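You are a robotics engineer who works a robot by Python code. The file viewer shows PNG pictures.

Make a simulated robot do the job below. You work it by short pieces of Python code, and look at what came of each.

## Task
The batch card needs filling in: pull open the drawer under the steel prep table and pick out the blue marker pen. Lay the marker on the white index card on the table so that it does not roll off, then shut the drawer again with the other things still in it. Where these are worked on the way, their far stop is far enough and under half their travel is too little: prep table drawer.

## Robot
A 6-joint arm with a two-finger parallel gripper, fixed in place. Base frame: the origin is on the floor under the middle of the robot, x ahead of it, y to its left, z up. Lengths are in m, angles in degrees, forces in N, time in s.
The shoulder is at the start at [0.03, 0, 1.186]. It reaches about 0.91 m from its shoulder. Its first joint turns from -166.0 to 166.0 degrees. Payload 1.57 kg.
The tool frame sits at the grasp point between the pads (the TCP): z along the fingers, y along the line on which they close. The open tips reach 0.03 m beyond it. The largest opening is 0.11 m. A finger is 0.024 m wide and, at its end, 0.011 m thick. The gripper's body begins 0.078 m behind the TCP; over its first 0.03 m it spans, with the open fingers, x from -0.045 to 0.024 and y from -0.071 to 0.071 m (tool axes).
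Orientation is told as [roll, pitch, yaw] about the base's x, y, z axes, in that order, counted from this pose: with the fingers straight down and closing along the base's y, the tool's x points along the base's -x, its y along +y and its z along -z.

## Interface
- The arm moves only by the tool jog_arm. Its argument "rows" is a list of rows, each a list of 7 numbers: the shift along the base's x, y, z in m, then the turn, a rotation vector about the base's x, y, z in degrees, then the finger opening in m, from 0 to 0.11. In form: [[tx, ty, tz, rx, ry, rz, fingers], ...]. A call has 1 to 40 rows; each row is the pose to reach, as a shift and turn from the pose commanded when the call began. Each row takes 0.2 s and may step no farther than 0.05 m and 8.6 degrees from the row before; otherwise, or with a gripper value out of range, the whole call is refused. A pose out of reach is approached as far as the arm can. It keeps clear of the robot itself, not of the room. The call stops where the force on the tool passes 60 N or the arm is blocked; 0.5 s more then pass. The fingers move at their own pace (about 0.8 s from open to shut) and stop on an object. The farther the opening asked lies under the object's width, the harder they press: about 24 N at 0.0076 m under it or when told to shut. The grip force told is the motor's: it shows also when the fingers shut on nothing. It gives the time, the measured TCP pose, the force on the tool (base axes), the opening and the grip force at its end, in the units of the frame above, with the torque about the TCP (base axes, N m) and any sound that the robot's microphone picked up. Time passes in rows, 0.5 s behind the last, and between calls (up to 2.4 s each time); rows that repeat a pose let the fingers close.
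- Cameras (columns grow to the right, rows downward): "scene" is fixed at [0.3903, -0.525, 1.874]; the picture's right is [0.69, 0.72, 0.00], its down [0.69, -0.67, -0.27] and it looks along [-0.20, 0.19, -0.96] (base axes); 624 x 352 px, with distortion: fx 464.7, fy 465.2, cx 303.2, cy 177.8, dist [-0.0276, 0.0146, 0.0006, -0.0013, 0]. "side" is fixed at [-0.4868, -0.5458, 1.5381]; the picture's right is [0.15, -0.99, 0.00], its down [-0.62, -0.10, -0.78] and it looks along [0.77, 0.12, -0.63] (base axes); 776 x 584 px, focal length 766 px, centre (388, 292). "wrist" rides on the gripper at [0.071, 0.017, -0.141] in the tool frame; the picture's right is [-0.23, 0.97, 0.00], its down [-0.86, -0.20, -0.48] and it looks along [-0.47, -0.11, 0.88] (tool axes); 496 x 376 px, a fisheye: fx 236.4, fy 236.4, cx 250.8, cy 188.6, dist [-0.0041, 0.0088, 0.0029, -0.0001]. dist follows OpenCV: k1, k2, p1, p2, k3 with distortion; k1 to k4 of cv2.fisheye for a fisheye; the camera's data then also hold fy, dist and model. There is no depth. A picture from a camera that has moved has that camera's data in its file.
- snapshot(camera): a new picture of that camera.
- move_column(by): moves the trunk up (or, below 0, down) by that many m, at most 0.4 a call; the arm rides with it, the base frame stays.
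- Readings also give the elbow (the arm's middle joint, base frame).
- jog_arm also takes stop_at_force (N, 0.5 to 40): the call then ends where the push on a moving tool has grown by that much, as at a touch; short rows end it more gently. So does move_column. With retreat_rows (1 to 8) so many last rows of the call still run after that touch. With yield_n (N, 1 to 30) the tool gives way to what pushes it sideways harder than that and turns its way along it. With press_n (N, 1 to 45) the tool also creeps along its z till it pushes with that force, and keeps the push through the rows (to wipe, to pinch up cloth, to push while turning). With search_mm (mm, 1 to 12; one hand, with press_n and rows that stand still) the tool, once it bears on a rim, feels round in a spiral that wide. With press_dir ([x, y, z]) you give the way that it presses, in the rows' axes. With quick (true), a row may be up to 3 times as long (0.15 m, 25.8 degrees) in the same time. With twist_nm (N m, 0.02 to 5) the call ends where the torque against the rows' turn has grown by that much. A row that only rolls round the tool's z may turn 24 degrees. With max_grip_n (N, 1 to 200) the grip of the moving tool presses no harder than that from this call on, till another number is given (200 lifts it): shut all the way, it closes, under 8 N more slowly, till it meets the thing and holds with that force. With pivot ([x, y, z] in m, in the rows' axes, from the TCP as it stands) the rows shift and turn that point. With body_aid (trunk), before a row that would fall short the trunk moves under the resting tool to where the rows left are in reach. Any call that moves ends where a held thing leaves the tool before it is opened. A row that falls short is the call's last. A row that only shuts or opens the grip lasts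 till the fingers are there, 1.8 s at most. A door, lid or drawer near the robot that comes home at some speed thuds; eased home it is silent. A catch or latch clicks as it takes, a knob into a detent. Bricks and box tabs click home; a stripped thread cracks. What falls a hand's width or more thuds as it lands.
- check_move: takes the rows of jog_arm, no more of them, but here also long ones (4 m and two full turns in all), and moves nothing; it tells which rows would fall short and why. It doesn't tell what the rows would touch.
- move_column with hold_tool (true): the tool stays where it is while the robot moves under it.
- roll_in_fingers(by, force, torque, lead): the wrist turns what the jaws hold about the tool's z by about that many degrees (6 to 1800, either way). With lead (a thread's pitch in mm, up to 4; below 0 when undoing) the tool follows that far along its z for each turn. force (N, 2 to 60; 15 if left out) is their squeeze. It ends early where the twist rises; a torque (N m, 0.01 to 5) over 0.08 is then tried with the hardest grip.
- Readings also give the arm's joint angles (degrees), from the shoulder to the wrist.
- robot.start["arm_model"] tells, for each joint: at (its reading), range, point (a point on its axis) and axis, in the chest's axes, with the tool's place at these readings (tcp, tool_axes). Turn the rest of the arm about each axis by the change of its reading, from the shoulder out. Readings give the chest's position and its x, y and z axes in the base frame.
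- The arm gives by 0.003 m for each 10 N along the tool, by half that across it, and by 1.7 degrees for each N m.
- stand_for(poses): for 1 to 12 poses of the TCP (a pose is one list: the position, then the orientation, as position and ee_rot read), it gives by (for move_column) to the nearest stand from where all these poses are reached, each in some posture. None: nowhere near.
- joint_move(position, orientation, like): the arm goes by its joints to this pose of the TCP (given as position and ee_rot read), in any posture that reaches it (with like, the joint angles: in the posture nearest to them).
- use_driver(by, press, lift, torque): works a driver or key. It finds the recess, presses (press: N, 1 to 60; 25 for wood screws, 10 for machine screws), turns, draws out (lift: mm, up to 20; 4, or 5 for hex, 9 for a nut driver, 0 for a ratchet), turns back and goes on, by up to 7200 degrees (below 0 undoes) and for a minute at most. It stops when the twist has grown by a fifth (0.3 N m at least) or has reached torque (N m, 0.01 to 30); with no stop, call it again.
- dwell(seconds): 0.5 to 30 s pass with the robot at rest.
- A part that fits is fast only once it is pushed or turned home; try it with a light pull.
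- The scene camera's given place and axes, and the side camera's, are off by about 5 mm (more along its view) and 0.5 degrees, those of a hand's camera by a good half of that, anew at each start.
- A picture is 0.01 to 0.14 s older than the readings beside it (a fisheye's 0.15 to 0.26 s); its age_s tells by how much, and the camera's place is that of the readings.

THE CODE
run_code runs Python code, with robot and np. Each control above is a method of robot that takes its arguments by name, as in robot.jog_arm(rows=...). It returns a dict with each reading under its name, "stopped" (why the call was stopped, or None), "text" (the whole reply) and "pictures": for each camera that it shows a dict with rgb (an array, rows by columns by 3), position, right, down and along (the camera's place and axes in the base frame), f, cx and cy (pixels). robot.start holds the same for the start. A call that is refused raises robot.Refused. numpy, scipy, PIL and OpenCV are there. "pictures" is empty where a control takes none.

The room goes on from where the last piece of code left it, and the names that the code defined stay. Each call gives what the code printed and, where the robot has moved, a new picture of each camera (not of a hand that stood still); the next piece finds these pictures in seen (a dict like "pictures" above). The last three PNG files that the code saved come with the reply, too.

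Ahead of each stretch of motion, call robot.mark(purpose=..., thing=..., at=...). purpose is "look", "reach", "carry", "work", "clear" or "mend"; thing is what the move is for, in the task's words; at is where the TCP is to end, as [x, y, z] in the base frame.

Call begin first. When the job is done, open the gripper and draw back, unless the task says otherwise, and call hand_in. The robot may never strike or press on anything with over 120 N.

Request:
begin()

```text
The code runs in /workdir/runs/start0.
t: 0.0
position: [0.2743, -0.3465, 1.0853]
ee_rot: [0.0, 0.0, 0.1]
force: [-0.1, -0.5, 0.6]
ft_torque: [-0.01, -0.03, -0.02]
finger_gap: 0.1099
gripper_force: 0.1
joint angles: [54.7, 20.2, 0.0, 108.2, -16.2, 60.4, -70.9]
elbow: [0.1196, -0.1238, 1.4961]
trunk travel left (down, up): [-0.179, 0.411]
chest position: [-0.0001, 0.0006, 1.1867]
chest axes: [[1.0, 0.0, 0.0], [0.0, 1.0, 0.0], [0.0, 0.0, 1.0]]
at 0 s; pictures: scene, wrist, side
```

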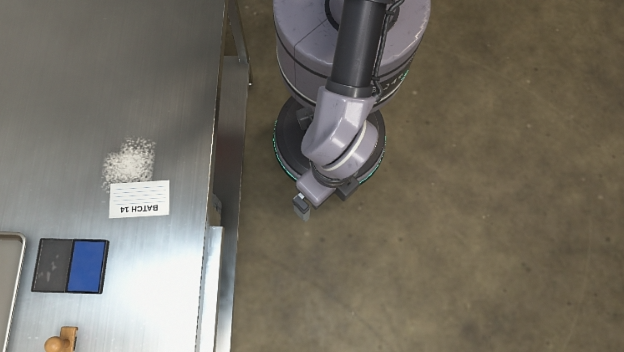

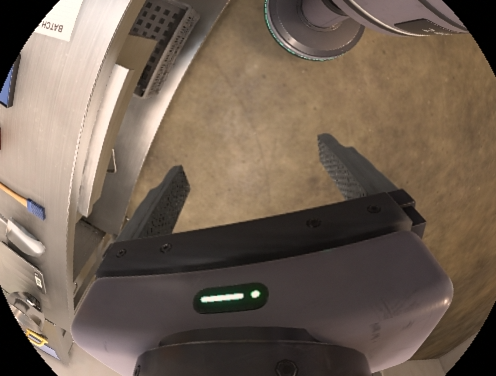

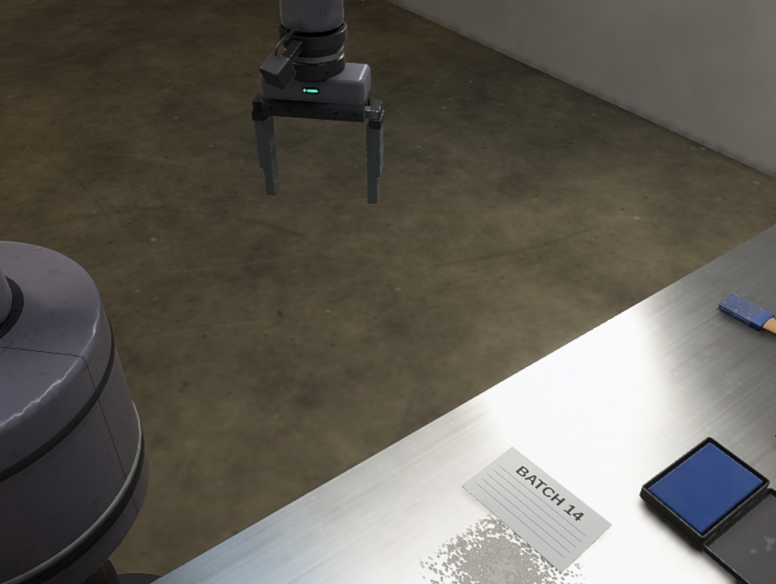

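```python
import cv2, json
from PIL import Image
S=robot.start
print(S.keys())
for k,v in S.items():
    if k not in('pictures','text'): print(k,v)
for n,p in S['pictures'].items():
    print(n,{k:(v if k!='rgb' else v.shape) for k,v in p.items()})
def save(p,name,box=None,s=2):
    im=Image.fromarray(np.asarray(p['rgb']).astype(np.uint8))
    if box: im=im.crop(box)
    im=im.resize((int(im.width*s),int(im.height*s)),Image.LANCZOS); im.save(name)
P0=S['pictures']
save(P0['scene'],'a.png',s=2.5); save(P0['wrist'],'b.png',s=3)
```

```text
dict_keys(['stopped', 'text', 't', 'position', 'ee_rot', 'force', 'ft_torque', 'finger_gap', 'gripper_force', 'joint angles', 'elbow', 'trunk travel left (down, up)', 'chest position', 'chest axes', 'pictures', 'arm_model'])
stopped None
t 0.0
position [0.2743, -0.3465, 1.0853]
ee_rot [0.0, 0.0, 0.1]
force [-0.1, -0.5, 0.6]
ft_torque [-0.01, -0.03, -0.02]
finger_gap 0.1099
gripper_force 0.1
joint angles [54.7, 20.2, 0.0, 108.2, -16.2, 60.4, -70.9]
elbow [0.1196, -0.1238, 1.4961]
trunk travel left (down, up) [-0.179, 0.411]
chest position [-0.0001, 0.0006, 1.1867]
chest axes [[1.0, 0.0, 0.0], [0.0, 1.0, 0.0], [0.0, 0.0, 1.0]]
arm_model {'at': [54.68, 20.16, 0.0, 108.19, -16.24, 60.41, -70.92], 'range': [[-164.0, 164.0], [-84.0, 118.0], [0.0, 0.0], [2.0, 147.0], [-164.0, 164.0], [-164.0, 164.0], [-172.0, 172.0]], 'point': [[0.03, 0.0, -0.1619], [0.03, 0.0, 0.0], [0.0505, -0.0289, 0.0967], [0.1182, -0.1245, 0.3096], [0.1772, -0.2078, 0.2753], [0.2749, -0.3457, 0.1417], [0.2749, -0.3457, 0.0717]], 'axis': [[0.0, 0.0, -1.0], [0.816, 0.5781, 0.0], [0.0, 0.0, 0.0], [0.816, 0.5781, 0.0], [0.4534, -0.6399, -0.6204], [0.8183, 0.2831, -0.5002], [0.0, 0.0, -1.0]], 'slides': [False, False, False, False, False, False, False], 'tcp': [0.2749, -0.3457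, -0.1013], 'tool_axes': [[-1.0, -0.0001, 0.0], [-0.0001, 1.0, -0.0001], [0.0, 0.0, -1.0]]}
scene {'position': array([ 0.3903, -0.525 ,  1.874 ]), 'right': array([0.6926, 0.7213, 0.    ]), 'down': array([ 0.6941, -0.6665, -0.272 ]), 'along': array([-0.1962,  0.1884, -0.9623]), 'f': 464.7, 'cx': 303.2, 'cy': 177.8, 'fy': 465.2, 'dist': array([-0.0276,  0.0146,  0.0006, -0.0013,  0.    ]), 'model': 'radial', 'age_s': 0.11, 'rgb': (352, 624, 3)}
wrist {'position': array([ 0.2048, -0.3301,  1.225 ]), 'right': array([ 2.274e-01,  9.739e-01, -3.000e-04]), 'down': array([ 0.8552, -0.1995,  0.4782]), 'along': array([ 0.4657, -0.1089, -0.8782]), 'f': 236.4, 'cx': 250.8, 'cy': 188.6, 'fy': 236.4, 'dist': array([-0.0041,  0.0088,  0.0029, -0.0001]), 'model': 'fisheye', 'age_s': 0.226, 'rgb': (376, 496, 3)}
side {'position': array([-0.4868, -0.5458,  1.5381]), 'right': array([ 0.1548, -0.9879,  0.    ]), 'down': array([-0.6216, -0.0974, -0.7772]), 'along': array([ 0.7679,  0.1203, -0.6292]), 'f': 766.0, 'cx': 388.0, 'cy': 292.0, 'age_s': 0.118, 'rgb': (584, 776, 3)}
at 0 s; pictures: a.png, b.png
```

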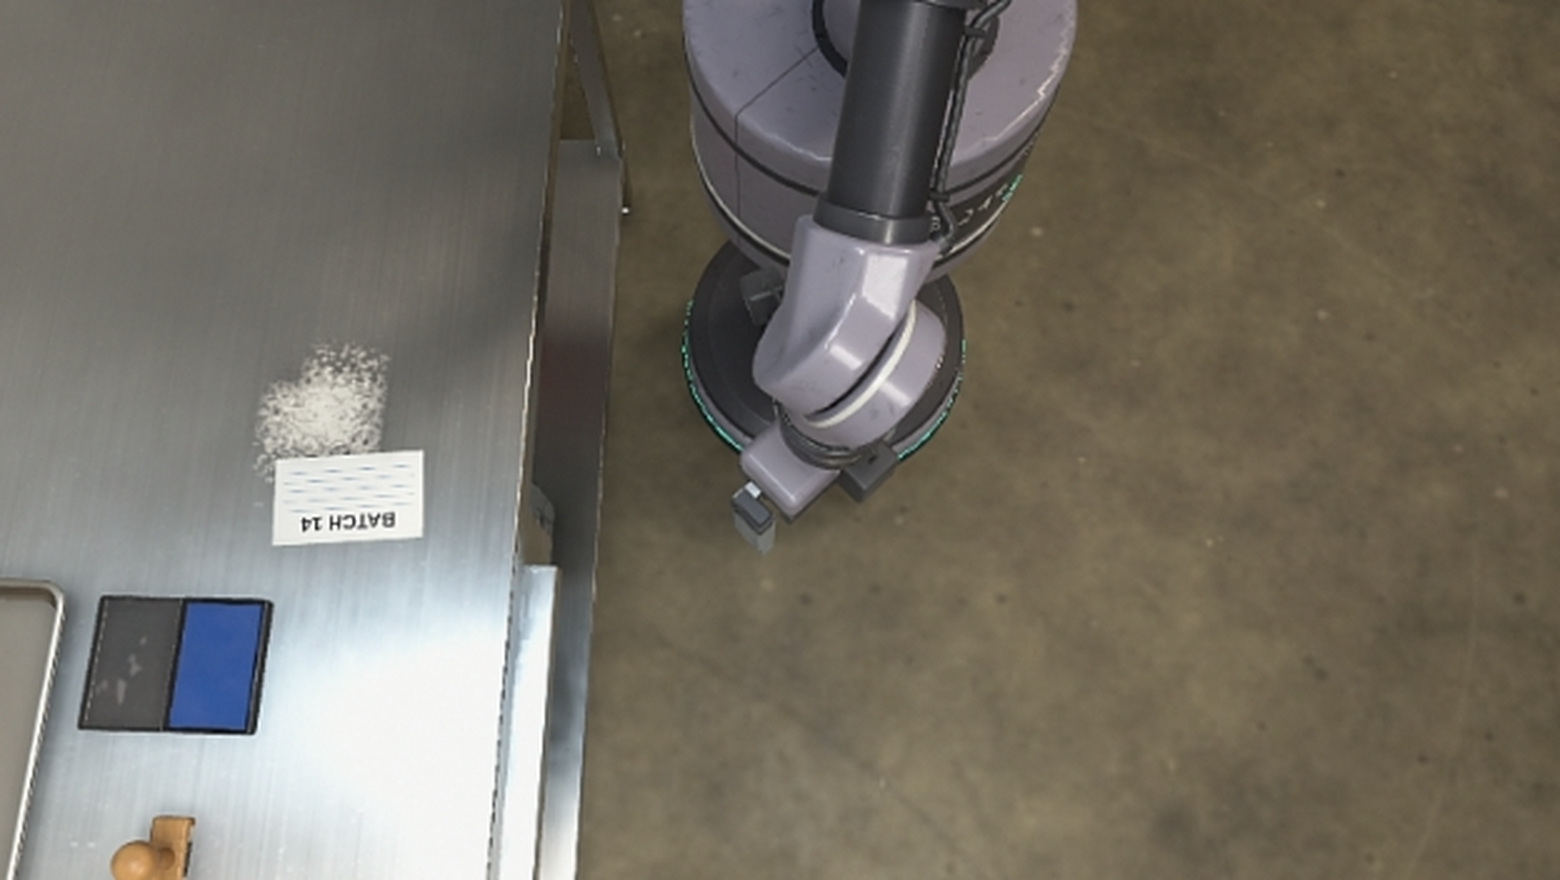

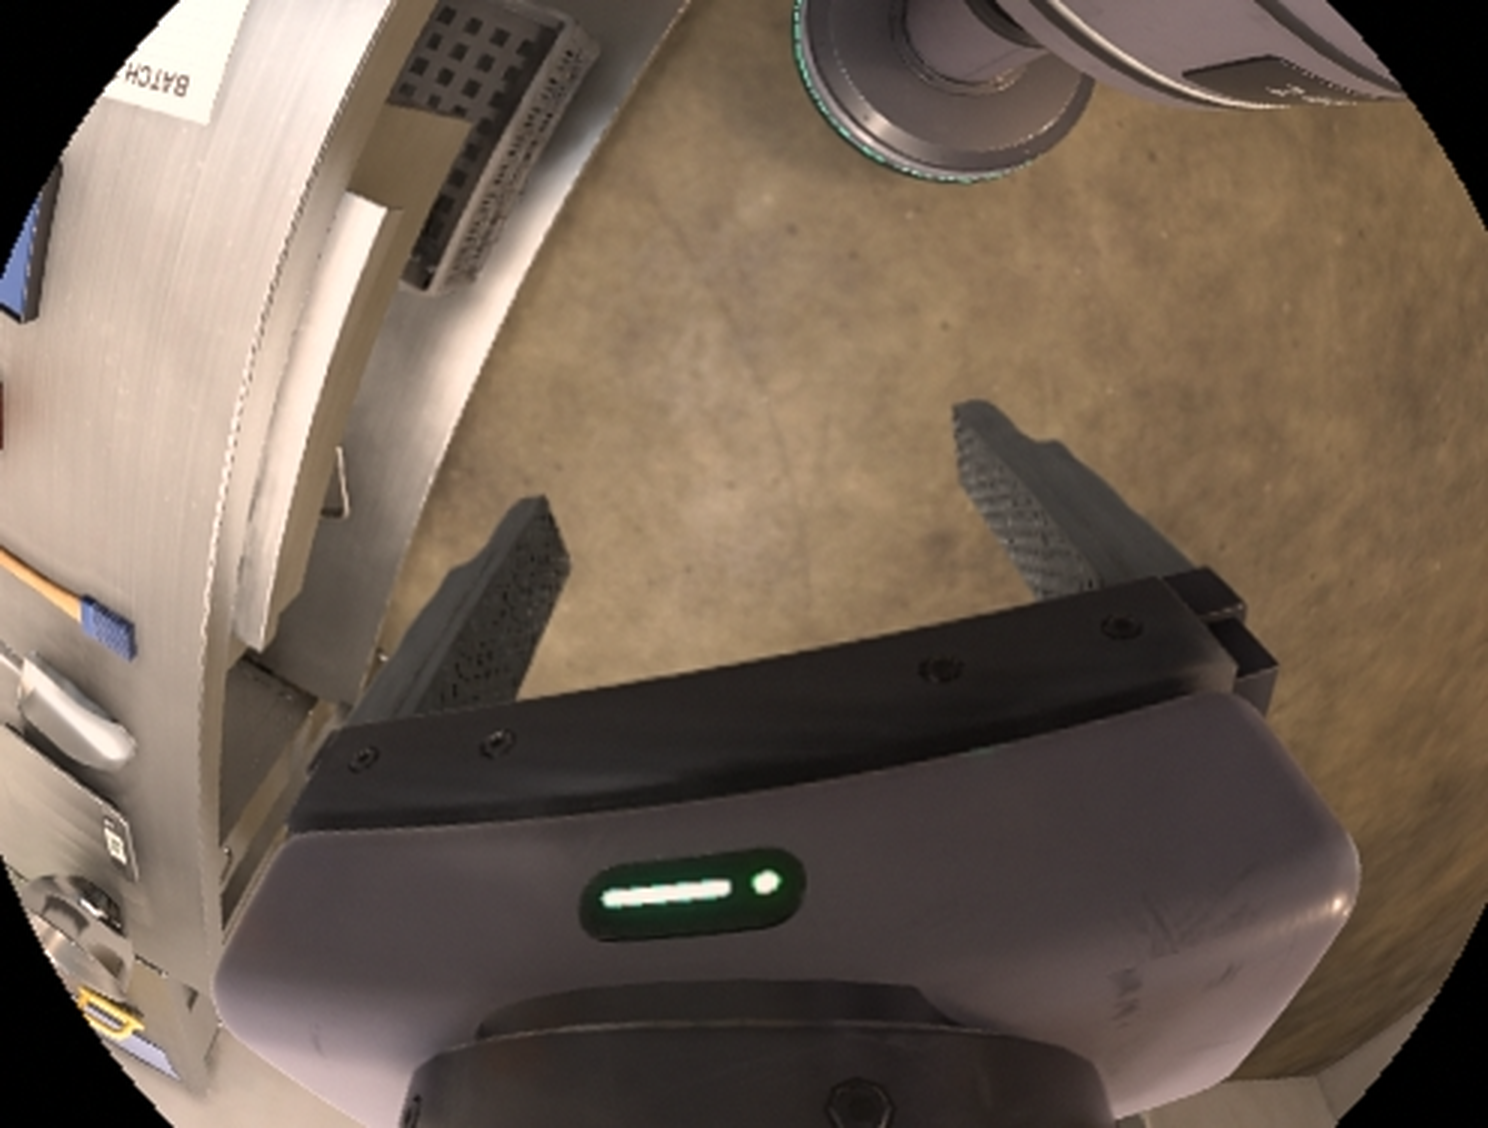

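```python
def ray(p,u,v):
    K=np.array([[p['f'],0,p['cx']],[0,p.get('fy',p['f']),p['cy']],[0,0,1.]])
    pt=np.array([[[u,v]]],float)
    m=p.get('model')
    if m=='fisheye':
        x=(u-p['cx'])/p['f']; y=(v-p['cy'])/p['fy']; td=np.hypot(x,y); k=p['dist']; t=td
        for i in range(20):
            t=td/(1+k[0]*t**2+k[1]*t**4+k[2]*t**6+k[3]*t**8)
        d=np.array([np.sin(t)*x/td,np.sin(t)*y/td,np.cos(t)])
    elif m=='radial':
        x,y=cv2.undistortPoints(pt,K,np.array(p['dist']))[0,0]; d=np.array([x,y,1])
    else:
        d=np.array([(u-p['cx'])/p['f'],(v-p['cy'])/p['f'],1])
    w=d[0]*np.array(p['right'])+d[1]*np.array(p['down'])+d[2]*np.array(p['along'])
    return np.array(p['position']),w/np.linalg.norm(w)
def proj(p,X):
    d=np.array(X,float)-p['position']; c=np.array([d@p['right'],d@p['down'],d@p['along']])
    m=p.get('model')
    if m=='fisheye':
        r=np.hypot(c[0],c[1]); t=np.arctan2(r,c[2]); k=p['dist']; td=t*(1+k[0]*t**2+k[1]*t**4+k[2]*t**6+k[3]*t**8)
        return np.array([p['cx']+p['f']*td*c[0]/r,p['cy']+p['fy']*td*c[1]/r])
    K=np.array([[p['f'],0,p['cx']],[0,p.get('fy',p['f']),p['cy']],[0,0,1.]])
    return cv2.projectPoints(c[None],np.zeros(3),np.zeros(3),K,np.array(p.get('dist',np.zeros(5)),float))[0][0,0]
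def tri(*rs):
    A=np.zeros((3,3));b=np.zeros(3)
    for o,d in rs:
        M=np.eye(3)-np.outer(d,d);A+=M;b+=M@o
    X=np.linalg.solve(A,b)
    return X,[float(np.linalg.norm(np.cross(X-o,d)).round(4)) for o,d in rs]
def onz(r,z):
    o,d=r; return o+d*(z-o[2])/d[2]
np.set_printoptions(precision=4,suppress=True)
sc,wr,sd=P0['scene'],P0['wrist'],P0['side']
for a,b in [((168.5,214.5),(512,447)),((109,218),(611,525)),((110,184),(561,572)),((169,180),(462,487))]:
    print(tri(ray(sc,*a),ray(sd,*b)))
print('w',tri(ray(sc,168.5,214.5),ray(sd,512,447),ray(wr,69.3,41)))
print('pull',tri(ray(sc,222,226),ray(wr,128.5,69)))
print('pull',tri(ray(sc,210,226),ray(wr,116,64)))
save(sc,'a.png',(170,160,270,352),6); save(wr,'b.png',(50,10,180,240),6)
```

```text
(array([ 0.0523, -0.5957,  0.9027]), [0.0019, 0.0019])
(array([-0.0292, -0.6921,  0.9034]), [0.0018, 0.0018])
(array([-0.0871, -0.6443,  0.9042]), [0.0024, 0.0024])
(array([-0.0063, -0.5471,  0.902 ]), [0.0014, 0.0014])
w (array([ 0.0533, -0.5944,  0.8977]), [0.0044, 0.0025, 0.0041])
pull (array([ 0.134 , -0.5318,  0.8317]), [0.0018, 0.0018])
pull (array([ 0.1159, -0.5515,  0.8346]), [0.0017, 0.0017])
at 0 s; pictures: a.png, b.png
```

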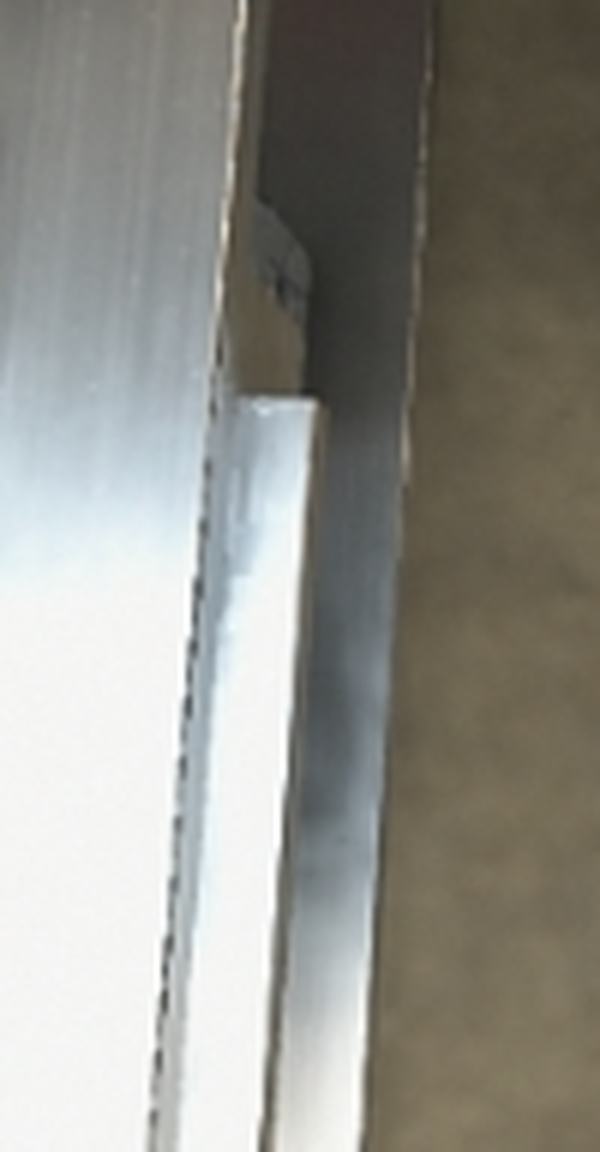

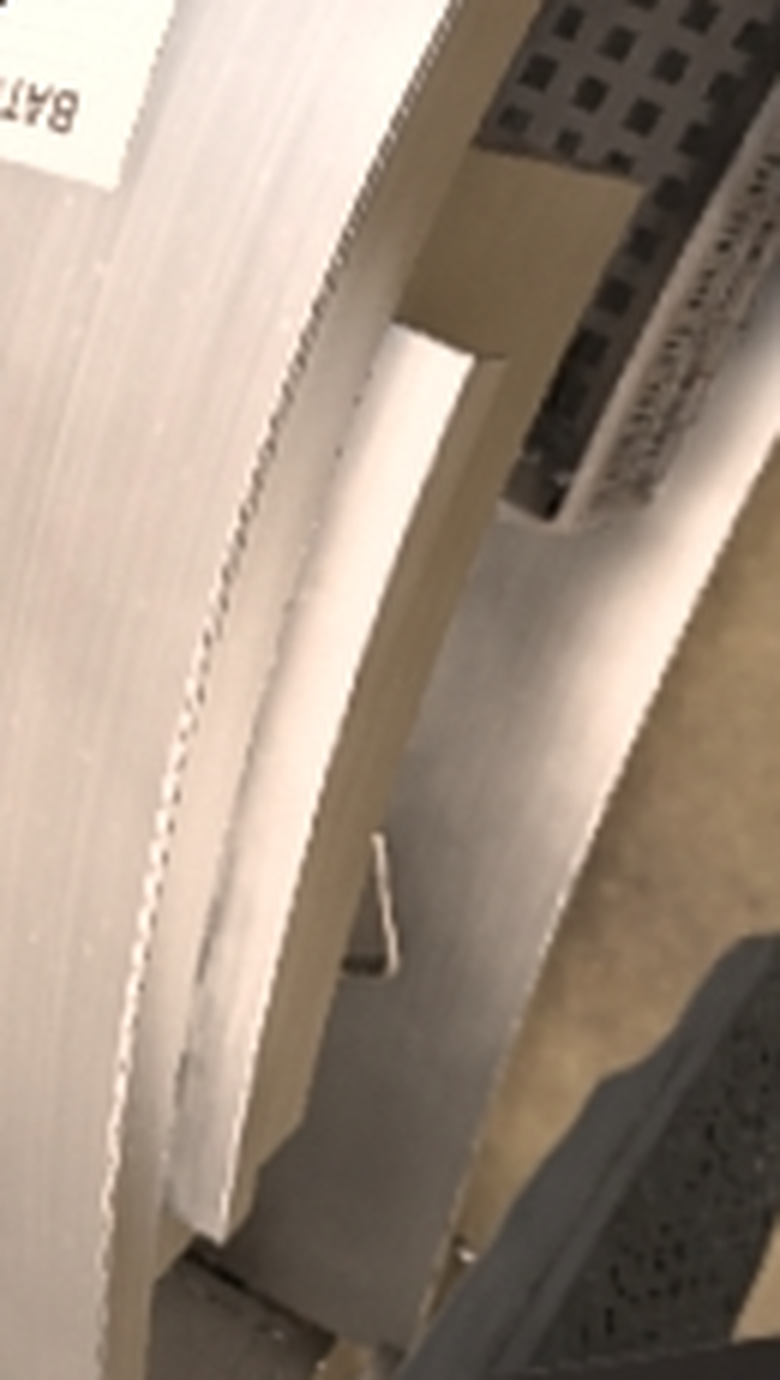

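```python
E=[onz(ray(sc,*q),0.90) for q in [(225,0),(170+240/6,160),(170+152/6,351)]]+[onz(ray(sd,*q),0.90) for q in [(160,578),(400,441),(620,315),(775,226)]]
E+= [onz(ray(wr,50+a/6,10+b/6),0.9) for a,b in [(452,0),(300,340),(185,730),(122,1080),(102,1370)]]
E=np.array(E);print(E)
for sl in (slice(0,3),slice(3,7),slice(7,12)):
    d=E[sl][-1]-E[sl][0];print(np.degrees(np.arctan2(d[1],d[0])))
e=E[2]-E[0];e/=np.linalg.norm(e); n=np.array([-e[1],e[0],0]); print(e,n)
def T(X): return np.array([X@e,X@n,X[2]])
print(np.array([T(x) for x in E]))
print('pull')
for a,b in [(392,323),(474,354),(222,1243),(170,1210),(320,790)]:
    print(T(onz(ray(wr,50+a/6,10+b/6),0.833)))
for a,b in [(240,398),(318,400),(262,1150),(178,1150)]:
    print(T(onz(ray(sc,170+a/6,160+b/6),0.833)))
print(T(np.array(S['position'])),T(wr['position']),T(sc['position']))
def onn(r,v):
    o,d=r; return o+d*(v-o@n)/(d@n)
```

```text
[[-0.2678 -0.1587  0.9   ]
 [ 0.0201 -0.4542  0.9   ]
 [ 0.3005 -0.7342  0.9   ]
 [-0.1469 -0.2835  0.9   ]
 [ 0.0442 -0.4756  0.9   ]
 [ 0.2917 -0.7236  0.9   ]
 [ 0.5343 -0.9662  0.9   ]
 [ 0.0592 -0.477   0.9   ]
 [ 0.124  -0.5426  0.9   ]
 [ 0.2064 -0.6235  0.9   ]
 [ 0.2995 -0.7169  0.9   ]
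 [ 0.4088 -0.8247  0.9   ]]
-45.35529366739505
-45.06638438011052
-44.843509333080746
[ 0.7027 -0.7115  0.    ] [0.7115 0.7027 0.    ]
[[-0.0753 -0.3021  0.9   ]
 [ 0.3373 -0.3048  0.9   ]
 [ 0.7335 -0.3021  0.9   ]
 [ 0.0985 -0.3037  0.9   ]
 [ 0.3694 -0.3027  0.9   ]
 [ 0.7198 -0.3009  0.9   ]
 [ 1.0629 -0.2988  0.9   ]
 [ 0.381  -0.2931  0.9   ]
 [ 0.4732 -0.2931  0.9   ]
 [ 0.5886 -0.2913  0.9   ]
 [ 0.7205 -0.2907  0.9   ]
 [ 0.874  -0.2887  0.9   ]]
pull
[ 0.4754 -0.306   0.833 ]
[ 0.4728 -0.2751  0.833 ]
[ 0.8433 -0.2722  0.833 ]
[ 0.8431 -0.3002  0.833 ]
[ 0.6251 -0.2737  0.833 ]
[ 0.4732 -0.3068  0.833 ]
[ 0.4731 -0.2773  0.833 ]
[ 0.7396 -0.2777  0.833 ]
[ 0.7405 -0.3073  0.833 ]
[ 0.4393 -0.0483  1.0853] [ 0.3788 -0.0863  1.225 ] [ 0.6478 -0.0912  1.874 ]
at 0 s; pictures: none, as the robot has not moved
```

```python
from scipy.spatial.transform import Rotation as Rot, Slerp
a=np.radians(-45.1); e=np.array([np.cos(a),np.sin(a),0]); n=np.array([-e[1],e[0],0]); Z=np.array([0,0,1.])
def B(a,b,c): return a*e+b*n+c*Z
for a_,b_ in [(474,354),(505,360)]: print(T(onn(ray(wr,50+a_/6,10+b_/6),-0.277)))
for a_,b_ in [(645,185),(470,150),(303,1120)]: print(T(onn(ray(wr,50+a_/6,10+b_/6),-0.307)))
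R0=np.diag([-1,1,-1.])
def Rof(rpy): return Rot.from_euler('xyz',rpy,degrees=True).as_matrix()@R0
def rpy(R): return Rot.from_matrix(R@R0.T).as_euler('xyz',degrees=True)
def Rpull(tilt,sx=-1):
    t=np.radians(tilt); z=-n*np.cos(t)-Z*np.sin(t); x=sx*e; return np.c_[x,np.cross(z,x),z]
cur_p=np.array(S['position']);cur_R=Rof(S['ee_rot'])
def row(p,R,g): return [*map(float,p-cur_p),*map(float,Rot.from_matrix(R@cur_R.T).as_rotvec(degrees=True)),float(g)]
for ee in (0.52,0.56,0.6,0.66):
  for tilt in (0,15):
    R=Rpull(tilt)
    r=robot.stand_for(poses=[[*map(float,B(ee,nn,0.82)),*map(float,rpy(R))] for nn in(-0.275,-0.1,0.05)])
    print(ee,tilt,r['text'])
    r=robot.check_move(rows=[row(B(ee,nn,0.82),R,0.06) for nn in(-0.18,-0.275,-0.1,0.05)])
    print('   ',r['text'])
```

```text
[ 0.4715 -0.277   0.8335]
[ 0.4743 -0.277   0.8107]
[ 0.4163 -0.307   0.6974]
[ 0.418  -0.307   0.8343]
[ 0.8881 -0.307   0.6951]
0.52 0 by: -0.1
    would fall short: row 4 (row 4: joint 2 at its end (1 is at the shoulder); short by 0.027 m and 0.0 degrees; the last pose is in reach with the trunk moved by -0.15 m; with body_aid the robot looks for a place from which the rows are in reach)
0.52 15 by: -0.1
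    every row is in reach
0.56 0 by: None
    would fall short: row 4 (row 4: joint 2 at its end (1 is at the shoulder); short by 0.123 m and 0.0 degrees; the last pose is in reach with the trunk moved by -0.1 m; with body_aid the robot looks for a place from which the rows are in reach)
0.56 15 by: None
    would fall short: row 4 (row 4: the arm is stretched; short by 0.011 m and 0.0 degrees; the last pose is in reach with the trunk moved by -0.05 m; with body_aid the robot looks for a place from which the rows are in reach)
0.6 0 by: None
    would fall short: row 1, 2, 3, 4 (row 1: the arm is stretched; short by 0.014 m and 4.0 degrees; no clear posture reaches the last pose from here; it does with the tool turned by [15.0, -15.0, 21.0] degrees about the base axes; with body_aid the robot looks for a place from which the rows are in reach)
0.6 15 by: None
    would fall short: row 4 (row 4: the arm is stretched; short by 0.126 m and 0.0 degrees; the last pose is in reach with the trunk moved by -0.15 m; with body_aid the robot looks for a place from which the rows are in reach)
0.66 0 by: None
    would fall short: row 1, 2, 3, 4 (row 1: the arm is stretched; short by 0.046 m and 12.0 degrees; no clear posture reaches the last pose from here; with body_aid the robot looks for a place from which the rows are in reach)
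0.66 15 by: None
    would fall short: row 1, 2, 3, 4 (row 1: the arm is stretched; short by 0.033 m and 8.0 degrees; no clear posture reaches the last pose from here; with body_aid the robot looks for a place from which the rows are in reach)
at 0 s; pictures: scene, wrist, side
```

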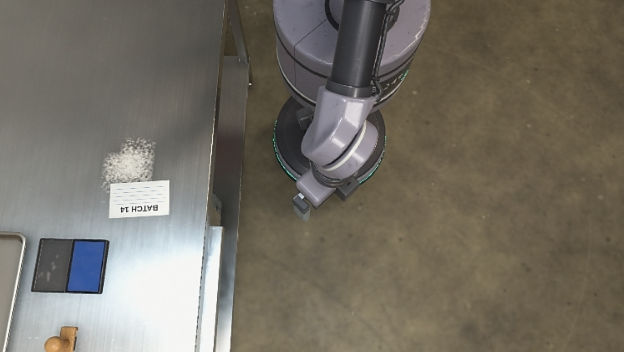

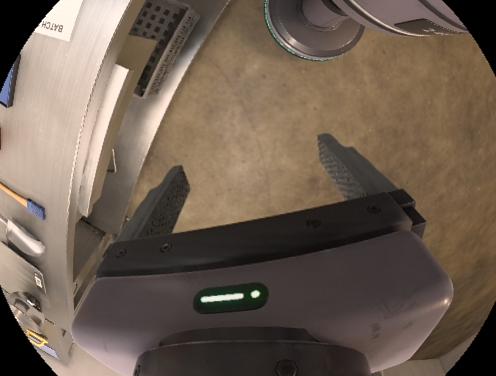

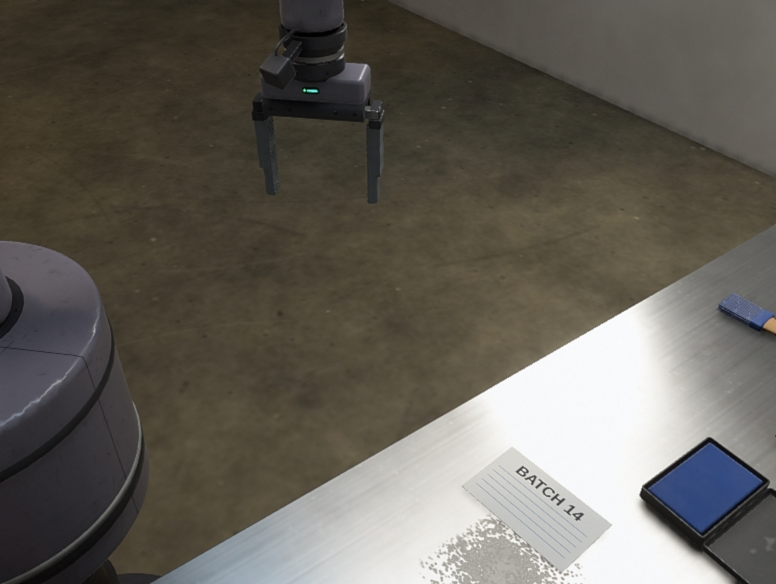

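```python
from scipy.optimize import least_squares
AM=S['arm_model']
def fk(q,pts=False):
    R=np.eye(3);t=np.zeros(3);P=[]
    for i in range(7):
        ax=np.array(AM['axis'][i]);pt=np.array(AM['point'][i])
        P.append(R@pt+t)
        if np.linalg.norm(ax)<.5: continue
        Ri=Rot.from_rotvec(ax/np.linalg.norm(ax)*np.radians(q[i]-AM['at'][i])).as_matrix()
        t=t+R@(pt-Ri@pt);R=R@Ri
    p=R@np.array(AM['tcp'])+t; Rt=R@np.array(AM['tool_axes']).T
    return (p,Rt,P) if pts else (p,Rt)
idx=[0,1,3,4,5,6];lo=np.array(AM['range'])[idx,0];hi=np.array(AM['range'])[idx,1]
def ik(p,R,q0,cz=1.1867):
    def f(x):
        q=np.zeros(7);q[idx]=x;a,b=fk(q)
        return np.r_[a+[0,0,cz]-p,0.3*Rot.from_matrix(b@R.T).as_rotvec()]
    s=least_squares(f,np.clip(np.array(q0)[idx],lo+1e-3,hi-1e-3),bounds=(lo,hi));q=np.zeros(7);q[idx]=s.x
    return q,np.linalg.norm(s.fun)
def Rz(d): return Rot.from_euler('z',d,degrees=True).as_matrix()
def trace(wps,q,cz=1.1867,N=10):
    out=[]
    for (p0,Ra),(p1,Rb) in zip(wps[:-1],wps[1:]):
        sl=Slerp([0,1],Rot.from_matrix([Ra,Rb]));em=0
        for s in np.linspace(0,1,N+1)[1:]:
            q,er=ik(p0+(p1-p0)*s,sl(s).as_matrix(),q,cz);em=max(em,er)
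        out.append((q.round(0),round(em,4)))
    return out
for ee,yaw,tilt,cz in [(0.58,25,0,1.1867),(0.58,25,5,1.1867),(0.56,20,0,1.0867),(0.60,20,0,1.0867),(0.62,25,0,1.0867)]:
    R=Rz(yaw)@Rpull(tilt)
    print(ee,yaw,tilt,cz,T(R[:,2]))
    for o in trace([(cur_p,cur_R)]+[(B(ee,nn,0.822),R) for nn in(-0.2,-0.275,-0.1,0.05,0.12)],S['joint angles'],cz): print('  ',o)
    r=robot.check_move(rows=[row(B(ee,nn,0.822),R,0.06) for nn in(-0.18,-0.275,-0.1,0.05,0.12)])
    print('   ',r['text'])
```

```text
0.58 25 0 1.1867 [ 0.4226 -0.9063  0.    ]
   (array([  45.,   95.,    0.,   70., -145.,  101.,   45.]), np.float64(0.0))
   (array([  55.,   96.,    0.,   68., -153.,   97.,   47.]), np.float64(0.0))
   (array([  33.,   96.,    0.,   66., -135.,  104.,   40.]), np.float64(0.0))
   (array([  16.,  103.,    0.,   47., -124.,  112.,   23.]), np.float64(0.0))
   (array([  10.,  117.,    0.,   13., -125.,  121.,   -1.]), np.float64(0.0011))
    every row is in reach
0.58 25 5 1.1867 [ 0.421  -0.9029 -0.0872]
   (array([  45.,   92.,    0.,   74., -142.,   95.,   48.]), np.float64(0.0))
   (array([  55.,   92.,    0.,   72., -149.,   91.,   50.]), np.float64(0.0))
   (array([  33.,   92.,    0.,   71., -131.,   98.,   44.]), np.float64(0.0))
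   (array([  17.,   98.,    0.,   53., -118.,  106.,   28.]), np.float64(0.0))
   (array([  10.,  106.,    0.,   33., -117.,  113.,   12.]), np.float64(0.0))
    every row is in reach
0.56 20 0 1.0867 [ 0.342  -0.9397  0.    ]
   (array([  44.,   78.,    0.,   88., -141.,  103.,   44.]), np.float64(0.0))
   (array([  54.,   79.,    0.,   86., -148.,  100.,   46.]), np.float64(0.0))
   (array([  32.,   79.,    0.,   85., -130.,  107.,   40.]), np.float64(0.0))
   (array([  16.,   84.,    0.,   69., -120.,  116.,   24.]), np.float64(0.0))
   (array([   9.,   89.,    0.,   54., -120.,  123.,   12.]), np.float64(0.0))
    would fall short: row 5 (row 5: joint 2 at its end (1 is at the shoulder); short by 0.008 m and 0.0 degrees; the last pose is in reach with the trunk moved by -0.15 m; with body_aid the robot looks for a place from which the rows are in reach)
0.6 20 0 1.0867 [ 0.342  -0.9397  0.    ]
   (array([  44.,   81.,    0.,   77., -139.,  100.,   39.]), np.float64(0.0))
   (array([  53.,   82.,    0.,   76., -145.,   95.,   41.]), np.float64(0.0))
   (array([  33.,   82.,    0.,   74., -130.,  105.,   33.]), np.float64(0.0))
   (array([  18.,   89.,    0.,   56., -123.,  116.,   16.]), np.float64(0.0))
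   (array([  12.,   97.,    0.,   36., -124.,  124.,    0.]), np.float64(0.0))
    would fall short: row 5 (row 5: joint 2 at its end (1 is at the shoulder); short by 0.068 m and 1.0 degrees; the last pose is in reach with the trunk moved by -0.1 m; with body_aid the robot looks for a place from which the rows are in reach)
0.62 25 0 1.0867 [ 0.4226 -0.9063  0.    ]
   (array([  45.,   81.,    0.,   77., -143.,   97.,   41.]), np.float64(0.0))
   (array([  54.,   82.,    0.,   75., -149.,   93.,   43.]), np.float64(0.0))
   (array([  34.,   82.,    0.,   74., -134.,  102.,   35.]), np.float64(0.0))
   (array([  18.,   88.,    0.,   57., -125.,  111.,   19.]), np.float64(0.0))
   (array([  12.,   95.,    0.,   39., -124.,  118.,    5.]), np.float64(0.0))
    would fall short: row 5 (row 5: joint 2 at its end (1 is at the shoulder); short by 0.058 m and 1.0 degrees; the last pose is in reach with the trunk moved by -0.1 m; with body_aid the robot looks for a place from which the rows are in reach)
at 0 s; pictures: scene, wrist, side
```

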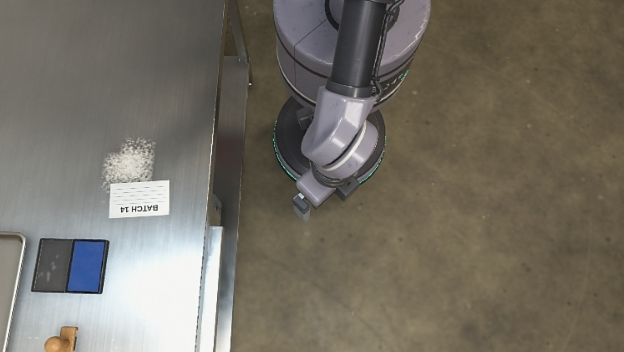

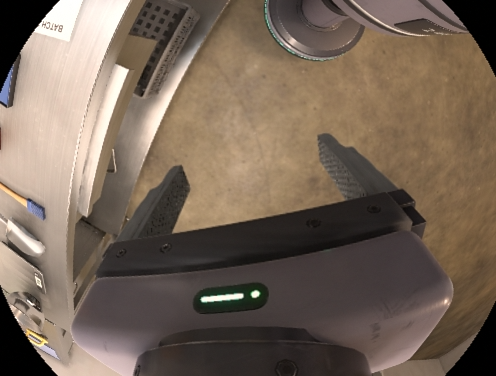

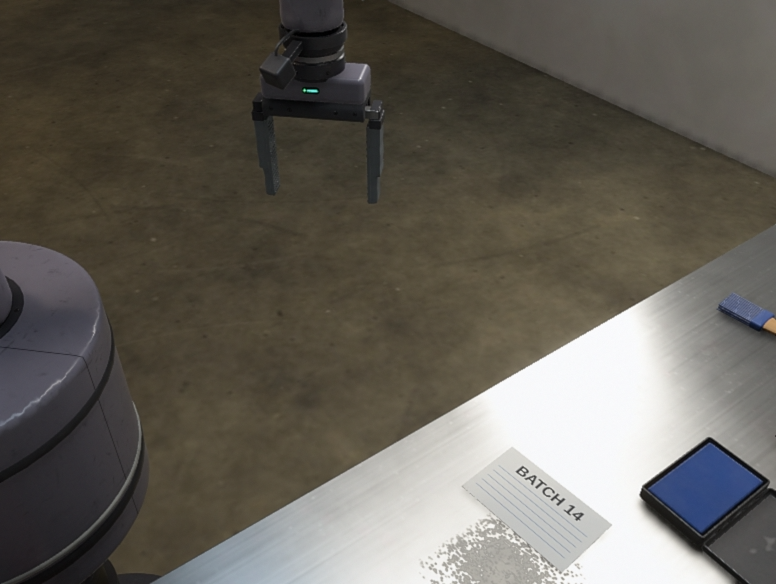

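```python
cur_g=0.11; last=S
def plan(wps,v=0.04,w=7.0,blend=0):
    # wps: list of (p,R,g); eased path from the commanded pose, corners rounded
    W=[(cur_p,cur_R,cur_g)]+list(wps)
    L=[max(np.linalg.norm(b[0]-a[0])/v,np.degrees(Rot.from_matrix(b[1]@a[1].T).magnitude())/w,1e-3) for a,b in zip(W[:-1],W[1:])]
    c=np.r_[0,np.cumsum(L)];tot=c[-1]
    N=int(np.ceil(tot))+2
    sp=np.minimum(1,np.minimum(np.arange(1,N+1),np.arange(N,0,-1))/3.);s=np.cumsum(sp)/sp.sum()*tot
    sl=Slerp(c,Rot.from_matrix([x[1] for x in W]));PP=np.array([x[0] for x in W])
    pos=lambda t:np.array([np.interp(t,c,PP[:,k]) for k in range(3)])
    out=[]
    for t in s:
        t=min(t,tot);h=min(blend,t,tot-t)
        p=np.mean([pos(u) for u in np.linspace(t-h,t+h,15)],0)
        out.append((p,sl(t).as_matrix(),np.interp(t,c,[x[2] for x in W])))
    return out
def sync(r):
    global cur_p,cur_R
    cur_p=np.array(r['position']);cur_R=Rof(r['ee_rot'])
def run(path,**k):
    global cur_p,cur_R,cur_g,last
    r=robot.jog_arm(rows=[row(*x) for x in path],**k);last=r
    cur_p,cur_R,cur_g=path[-1]
    if r['stopped'] or 'yield_n' in k or 'press_n' in k: sync(r)
    print(r['text']);print('T',T(np.array(r['position'])),'cmd',T(cur_p))
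    return r
fl=lambda p:[round(float(x),4) for x in p]
Rg=Rz(25)@Rpull(0); pg=B(0.58,-0.271,0.822); pre=pg-0.065*Rg[:,2]
path=plan([(pre,Rg,0.06)])
ck=robot.check_move(rows=[row(*x) for x in path]);print(len(path),ck['text'])
q=S['joint angles']
for x in path:
    q,er=ik(x[0],x[1],q);print(q.round(0),round(er,4))
if 'every row' in ck['text']:
    robot.mark(purpose='reach',thing='prep table drawer',at=fl(pre))
    r=run(path)
```

```text
16 every row is in reach
[ 54.  20.   0. 109. -17.  57. -68.] 0.0
[ 53.  21.   0. 112. -20.  51. -61.] 0.0
[ 52.  22.   0. 115. -28.  42. -48.] 0.0
[ 51.  24.   0. 117. -40.  34. -30.] 0.0
[ 49.  27.   0. 119. -60.  30.  -6.] 0.0
[ 48.  31.   0. 121. -82.  31.  18.] 0.0
[  47.   36.    0.  121. -102.   37.   37.] 0.0
[  46.   42.    0.  121. -115.   45.   48.] 0.0
[  45.   49.    0.  119. -124.   54.   55.] 0.0
[  45.   55.    0.  116. -131.   63.   58.] 0.0
[  44.   63.    0.  111. -135.   72.   60.] 0.0
[  45.   70.    0.  105. -139.   81.   59.] 0.0
[  45.   77.    0.   97. -142.   89.   57.] 0.0
[  46.   85.    0.   88. -145.   97.   54.] 0.0
[  46.   91.    0.   81. -148.  101.   51.] 0.0
[  47.   94.    0.   77. -149.  104.   49.] 0.0
t: 3.6
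position: [0.2412, -0.541, 0.8225]
ee_rot: [-89.9, 0.2, -20.3]
force: [0.5, 0.5, -0.5]
ft_torque: [-0.03, 0.05, 0.01]
finger_gap: 0.061
gripper_force: 0.0
joint angles: [46.7, 93.5, 0.0, 76.8, -148.4, 103.4, 48.8]
elbow: [0.2643, -0.2471, 1.131]
joints allow a turn about the tool's z of: [120.0, -220.0]
trunk travel left (down, up): [-0.179, 0.411]
chest position: [-0.0001, 0.0005, 1.1867]
chest axes: [[1.0, 0.0, 0.0], [0.0, 1.0, 0.0001], [0.0, -0.0001, 1.0]]
T [ 0.5535 -0.211   0.8225] cmd [ 0.5525 -0.2121  0.822 ]
at 4 s; pictures: scene, wrist, side
```

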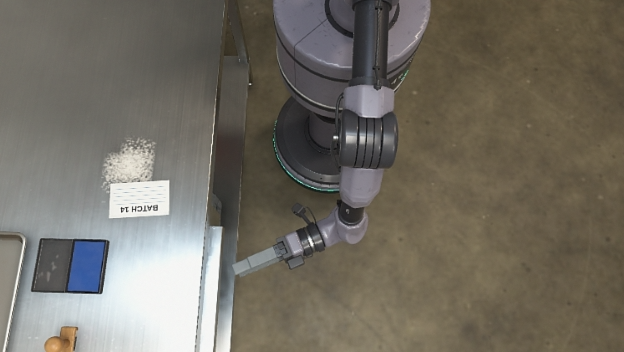

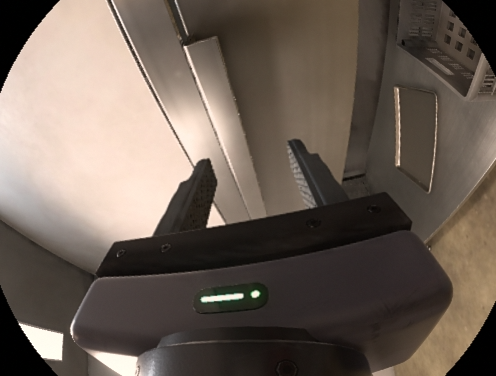

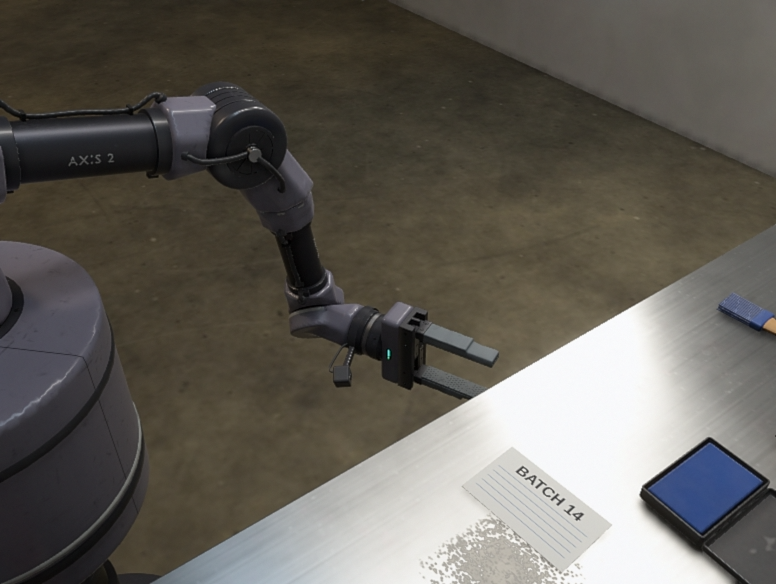

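```python
P1=dict(seen);w1=P1['wrist']
save(w1,'a.png',(150,0,270,110),8); save(P1['scene'],'b.png',(180,200,320,310),8)
print(T(w1['position']))
```

```text
[ 0.4298 -0.1139  0.8052]
at 4 s; pictures: a.png, b.png
```

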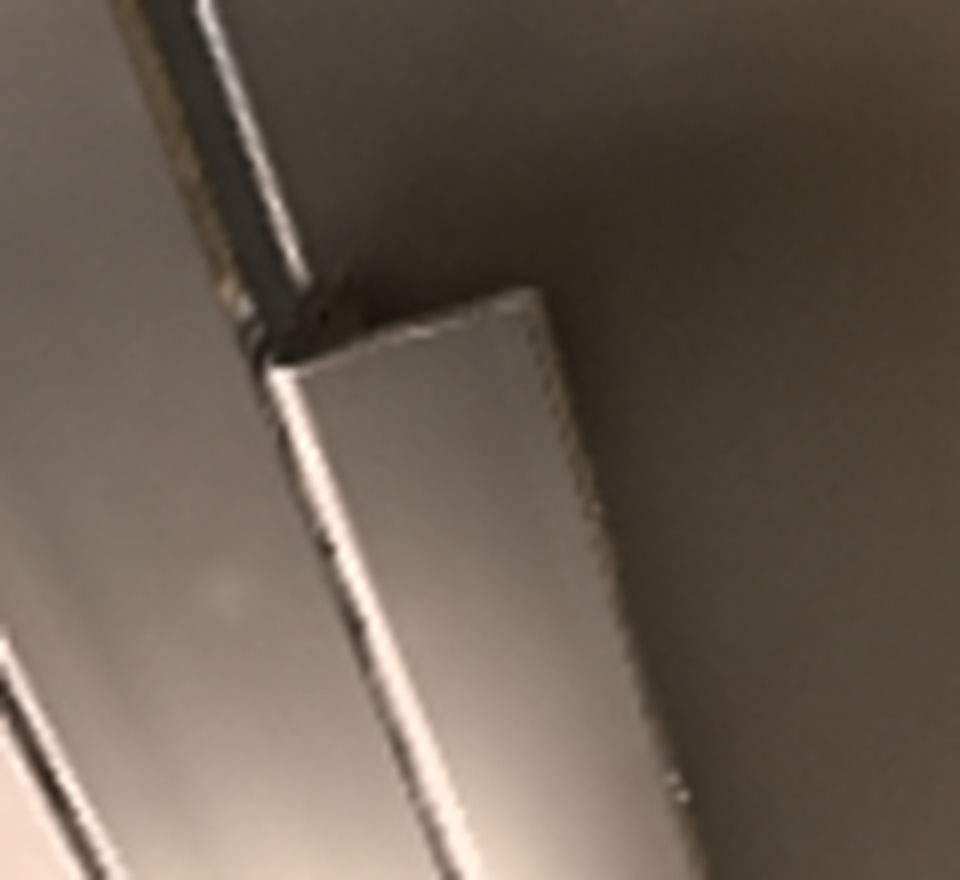

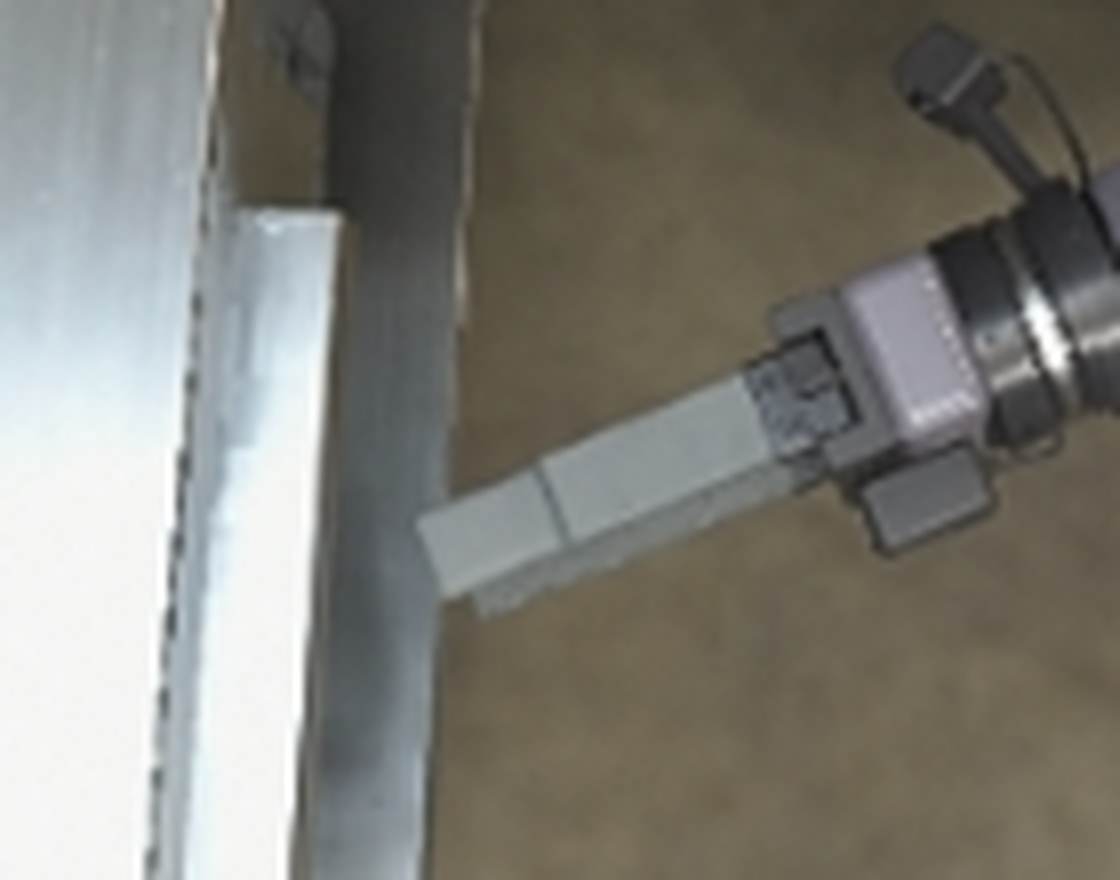

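```python
def px(box,s,a,b): return (box[0]+(a+.5)/s-.5,box[1]+(b+.5)/s-.5)
s1=P1['scene']
rt=ray(w1,*px((150,0),8,266,368)); rb=ray(w1,*px((150,0),8,540,288))
X,er=tri(rt,ray(s1,*px((180,200),8,342,211)));print(T(X),er)
X,er=tri(rt,ray(wr,*px((50,10),6,474,354)));print(T(X),er)
print(T(onn(rt,-0.275)),T(onn(rb,-0.275)))
print('along lip',T(onn(ray(w1,250.5,217),-0.275)),T(onn(ray(w1,266,214),-0.275)))
print('apron',T(onn(ray(w1,*px((150,0),8,110,0)),-0.298)),T(onn(ray(w1,*px((150,0),8,0,700)),-0.298)))
pp=np.array(last['position']);RR=Rof(last['ee_rot'])
for sx,q_ in((1,(417,520)),(-1,(447,600))):
    Xf=pp+RR@np.array([0.012*sx,-0.0305-0.011,0.03]);print(T(Xf),T(onz(ray(s1,*px((180,200),8,*q_)),Xf[2])))
for q_ in [(342,211),(238,209),(313,640),(205,640)]: print(T(onz(ray(s1,*px((180,200),8,*q_)),0.832)))
```

```text
[ 0.4725 -0.2787  0.8459] [0.0, 0.0]
[ 0.4697 -0.2727  0.8442] [0.0011, 0.0011]
[ 0.4715 -0.275   0.8449] [ 0.4718 -0.275   0.821 ]
along lip [ 0.704  -0.275   0.8471] [ 0.7039 -0.275   0.8257]
apron [ 0.437  -0.298   0.8517] [ 0.5024 -0.298   0.8915]
[ 0.5553 -0.2433  0.864 ] [ 0.5587 -0.2496  0.864 ]
[ 0.5771 -0.2332  0.8639] [ 0.5795 -0.2403  0.8639]
[ 0.4701 -0.2812  0.832 ]
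[ 0.4702 -0.3107  0.832 ]
[ 0.589 -0.281  0.832]
[ 0.5897 -0.3107  0.832 ]
at 4 s; pictures: none, as the robot has not moved
```

```python
pg=B(0.576,-0.2625,0.833)
robot.mark(purpose='reach',thing='prep table drawer',at=fl(pg))
r=run(plan([(B(0.562,-0.233,0.832),Rg,0.052),(pg,Rg,0.044)],v=0.02),stop_at_force=6)
r=run([(cur_p,Rg,0.0)])
```

```text
t: 6.3
position: [0.2206, -0.5928, 0.8316]
ee_rot: [-90.0, 0.1, -20.1]
force: [0.1, -0.2, 0.9]
ft_torque: [0.02, 0.01, 0.01]
finger_gap: 0.0452
gripper_force: 0.0
joint angles: [53.1, 93.5, 0.0, 71.7, -152.3, 98.6, 47.3]
elbow: [0.235, -0.2701, 1.127]
joints allow a turn about the tool's z of: [120.0, -220.0]
trunk travel left (down, up): [-0.179, 0.411]
chest position: [-0.0001, 0.0006, 1.1867]
chest axes: [[1.0, 0.0, 0.0], [0.0, 1.0, 0.0], [0.0, 0.0, 1.0]]
T [ 0.5756 -0.2622  0.8316] cmd [ 0.576  -0.2625  0.833 ]
t: 7.2
position: [0.2219, -0.5943, 0.8382]
ee_rot: [-90.3, 0.1, -20.1]
force: [-2.4, 0.8, 18.1]
mean force: [-0.98, 0.85, 12.33]
ft_torque: [0.3, 0.27, 0.03]
finger_gap: 0.0239
gripper_force: 23.9
joint angles: [53.1, 92.8, 0.0, 72.3, -152.5, 98.7, 47.0]
elbow: [0.2366, -0.2748, 1.1342]
joints allow a turn about the tool's z of: [120.0, -220.0]
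trunk travel left (down, up): [-0.179, 0.411]
chest position: [-0.0013, 0.002, 1.1859]
chest axes: [[1.0, 0.0, 0.0006], [0.0, 1.0, -0.0013], [-0.0006, 0.0013, 1.0]]
T [ 0.5776 -0.2623  0.8382] cmd [ 0.576  -0.2625  0.833 ]
at 7 s; pictures: scene, wrist, side
```

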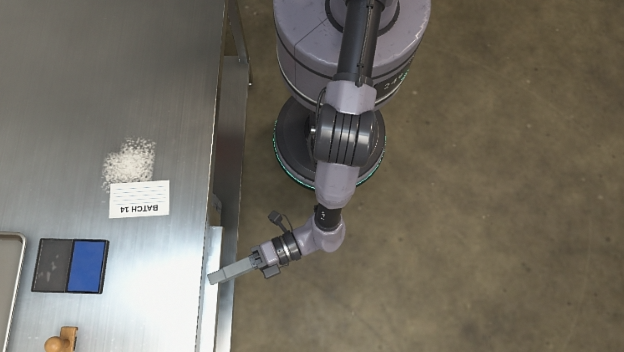

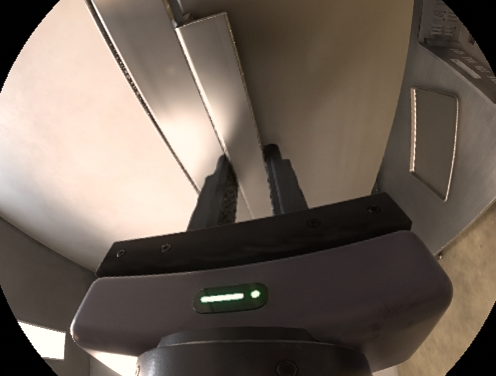

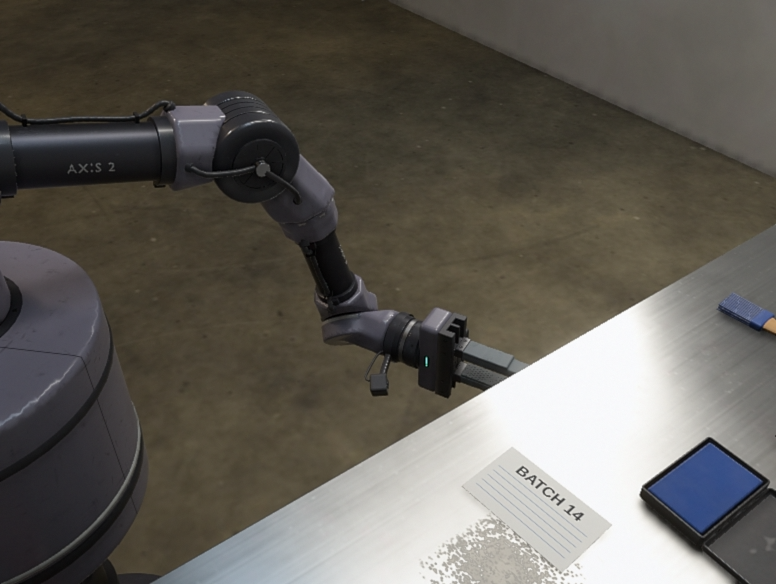

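```python
tgt=B(0.5765,-0.2625+0.20,0.838)
robot.mark(purpose='work',thing='prep table drawer',at=fl(tgt))
ds=np.cumsum([0.002,0.005,0.009,0.013,0.016,0.018,0.018,0.018,0.018,0.018,0.018,0.017,0.014,0.010,0.006])
path=[(B(0.5765,-0.2625+d,0.838),Rg,0.0) for d in ds]
r=run(path,yield_n=10)
```

```text
t: 10.6
position: [0.3609, -0.4534, 0.8372]
ee_rot: [-90.1, 0.0, -21.0]
force: [-4.9, 0.1, 3.0]
ft_torque: [-0.17, -0.05, -0.35]
finger_gap: 0.024
gripper_force: 24.3
joint angles: [28.5, 94.0, 0.0, 67.4, -131.0, 106.3, 37.8]
elbow: [0.33, -0.1622, 1.1249]
joints allow a turn about the tool's z of: [130.0, -210.0]
trunk travel left (down, up): [-0.179, 0.411]
chest position: [-0.0002, -0.0001, 1.1856]
chest axes: [[1.0, 0.0, 0.0004], [0.0, 1.0, -0.0003], [-0.0004, 0.0003, 1.0]]
T [ 0.5759 -0.0644  0.8372] cmd [ 0.5759 -0.0644  0.8372]
at 11 s; pictures: scene, wrist, side
```

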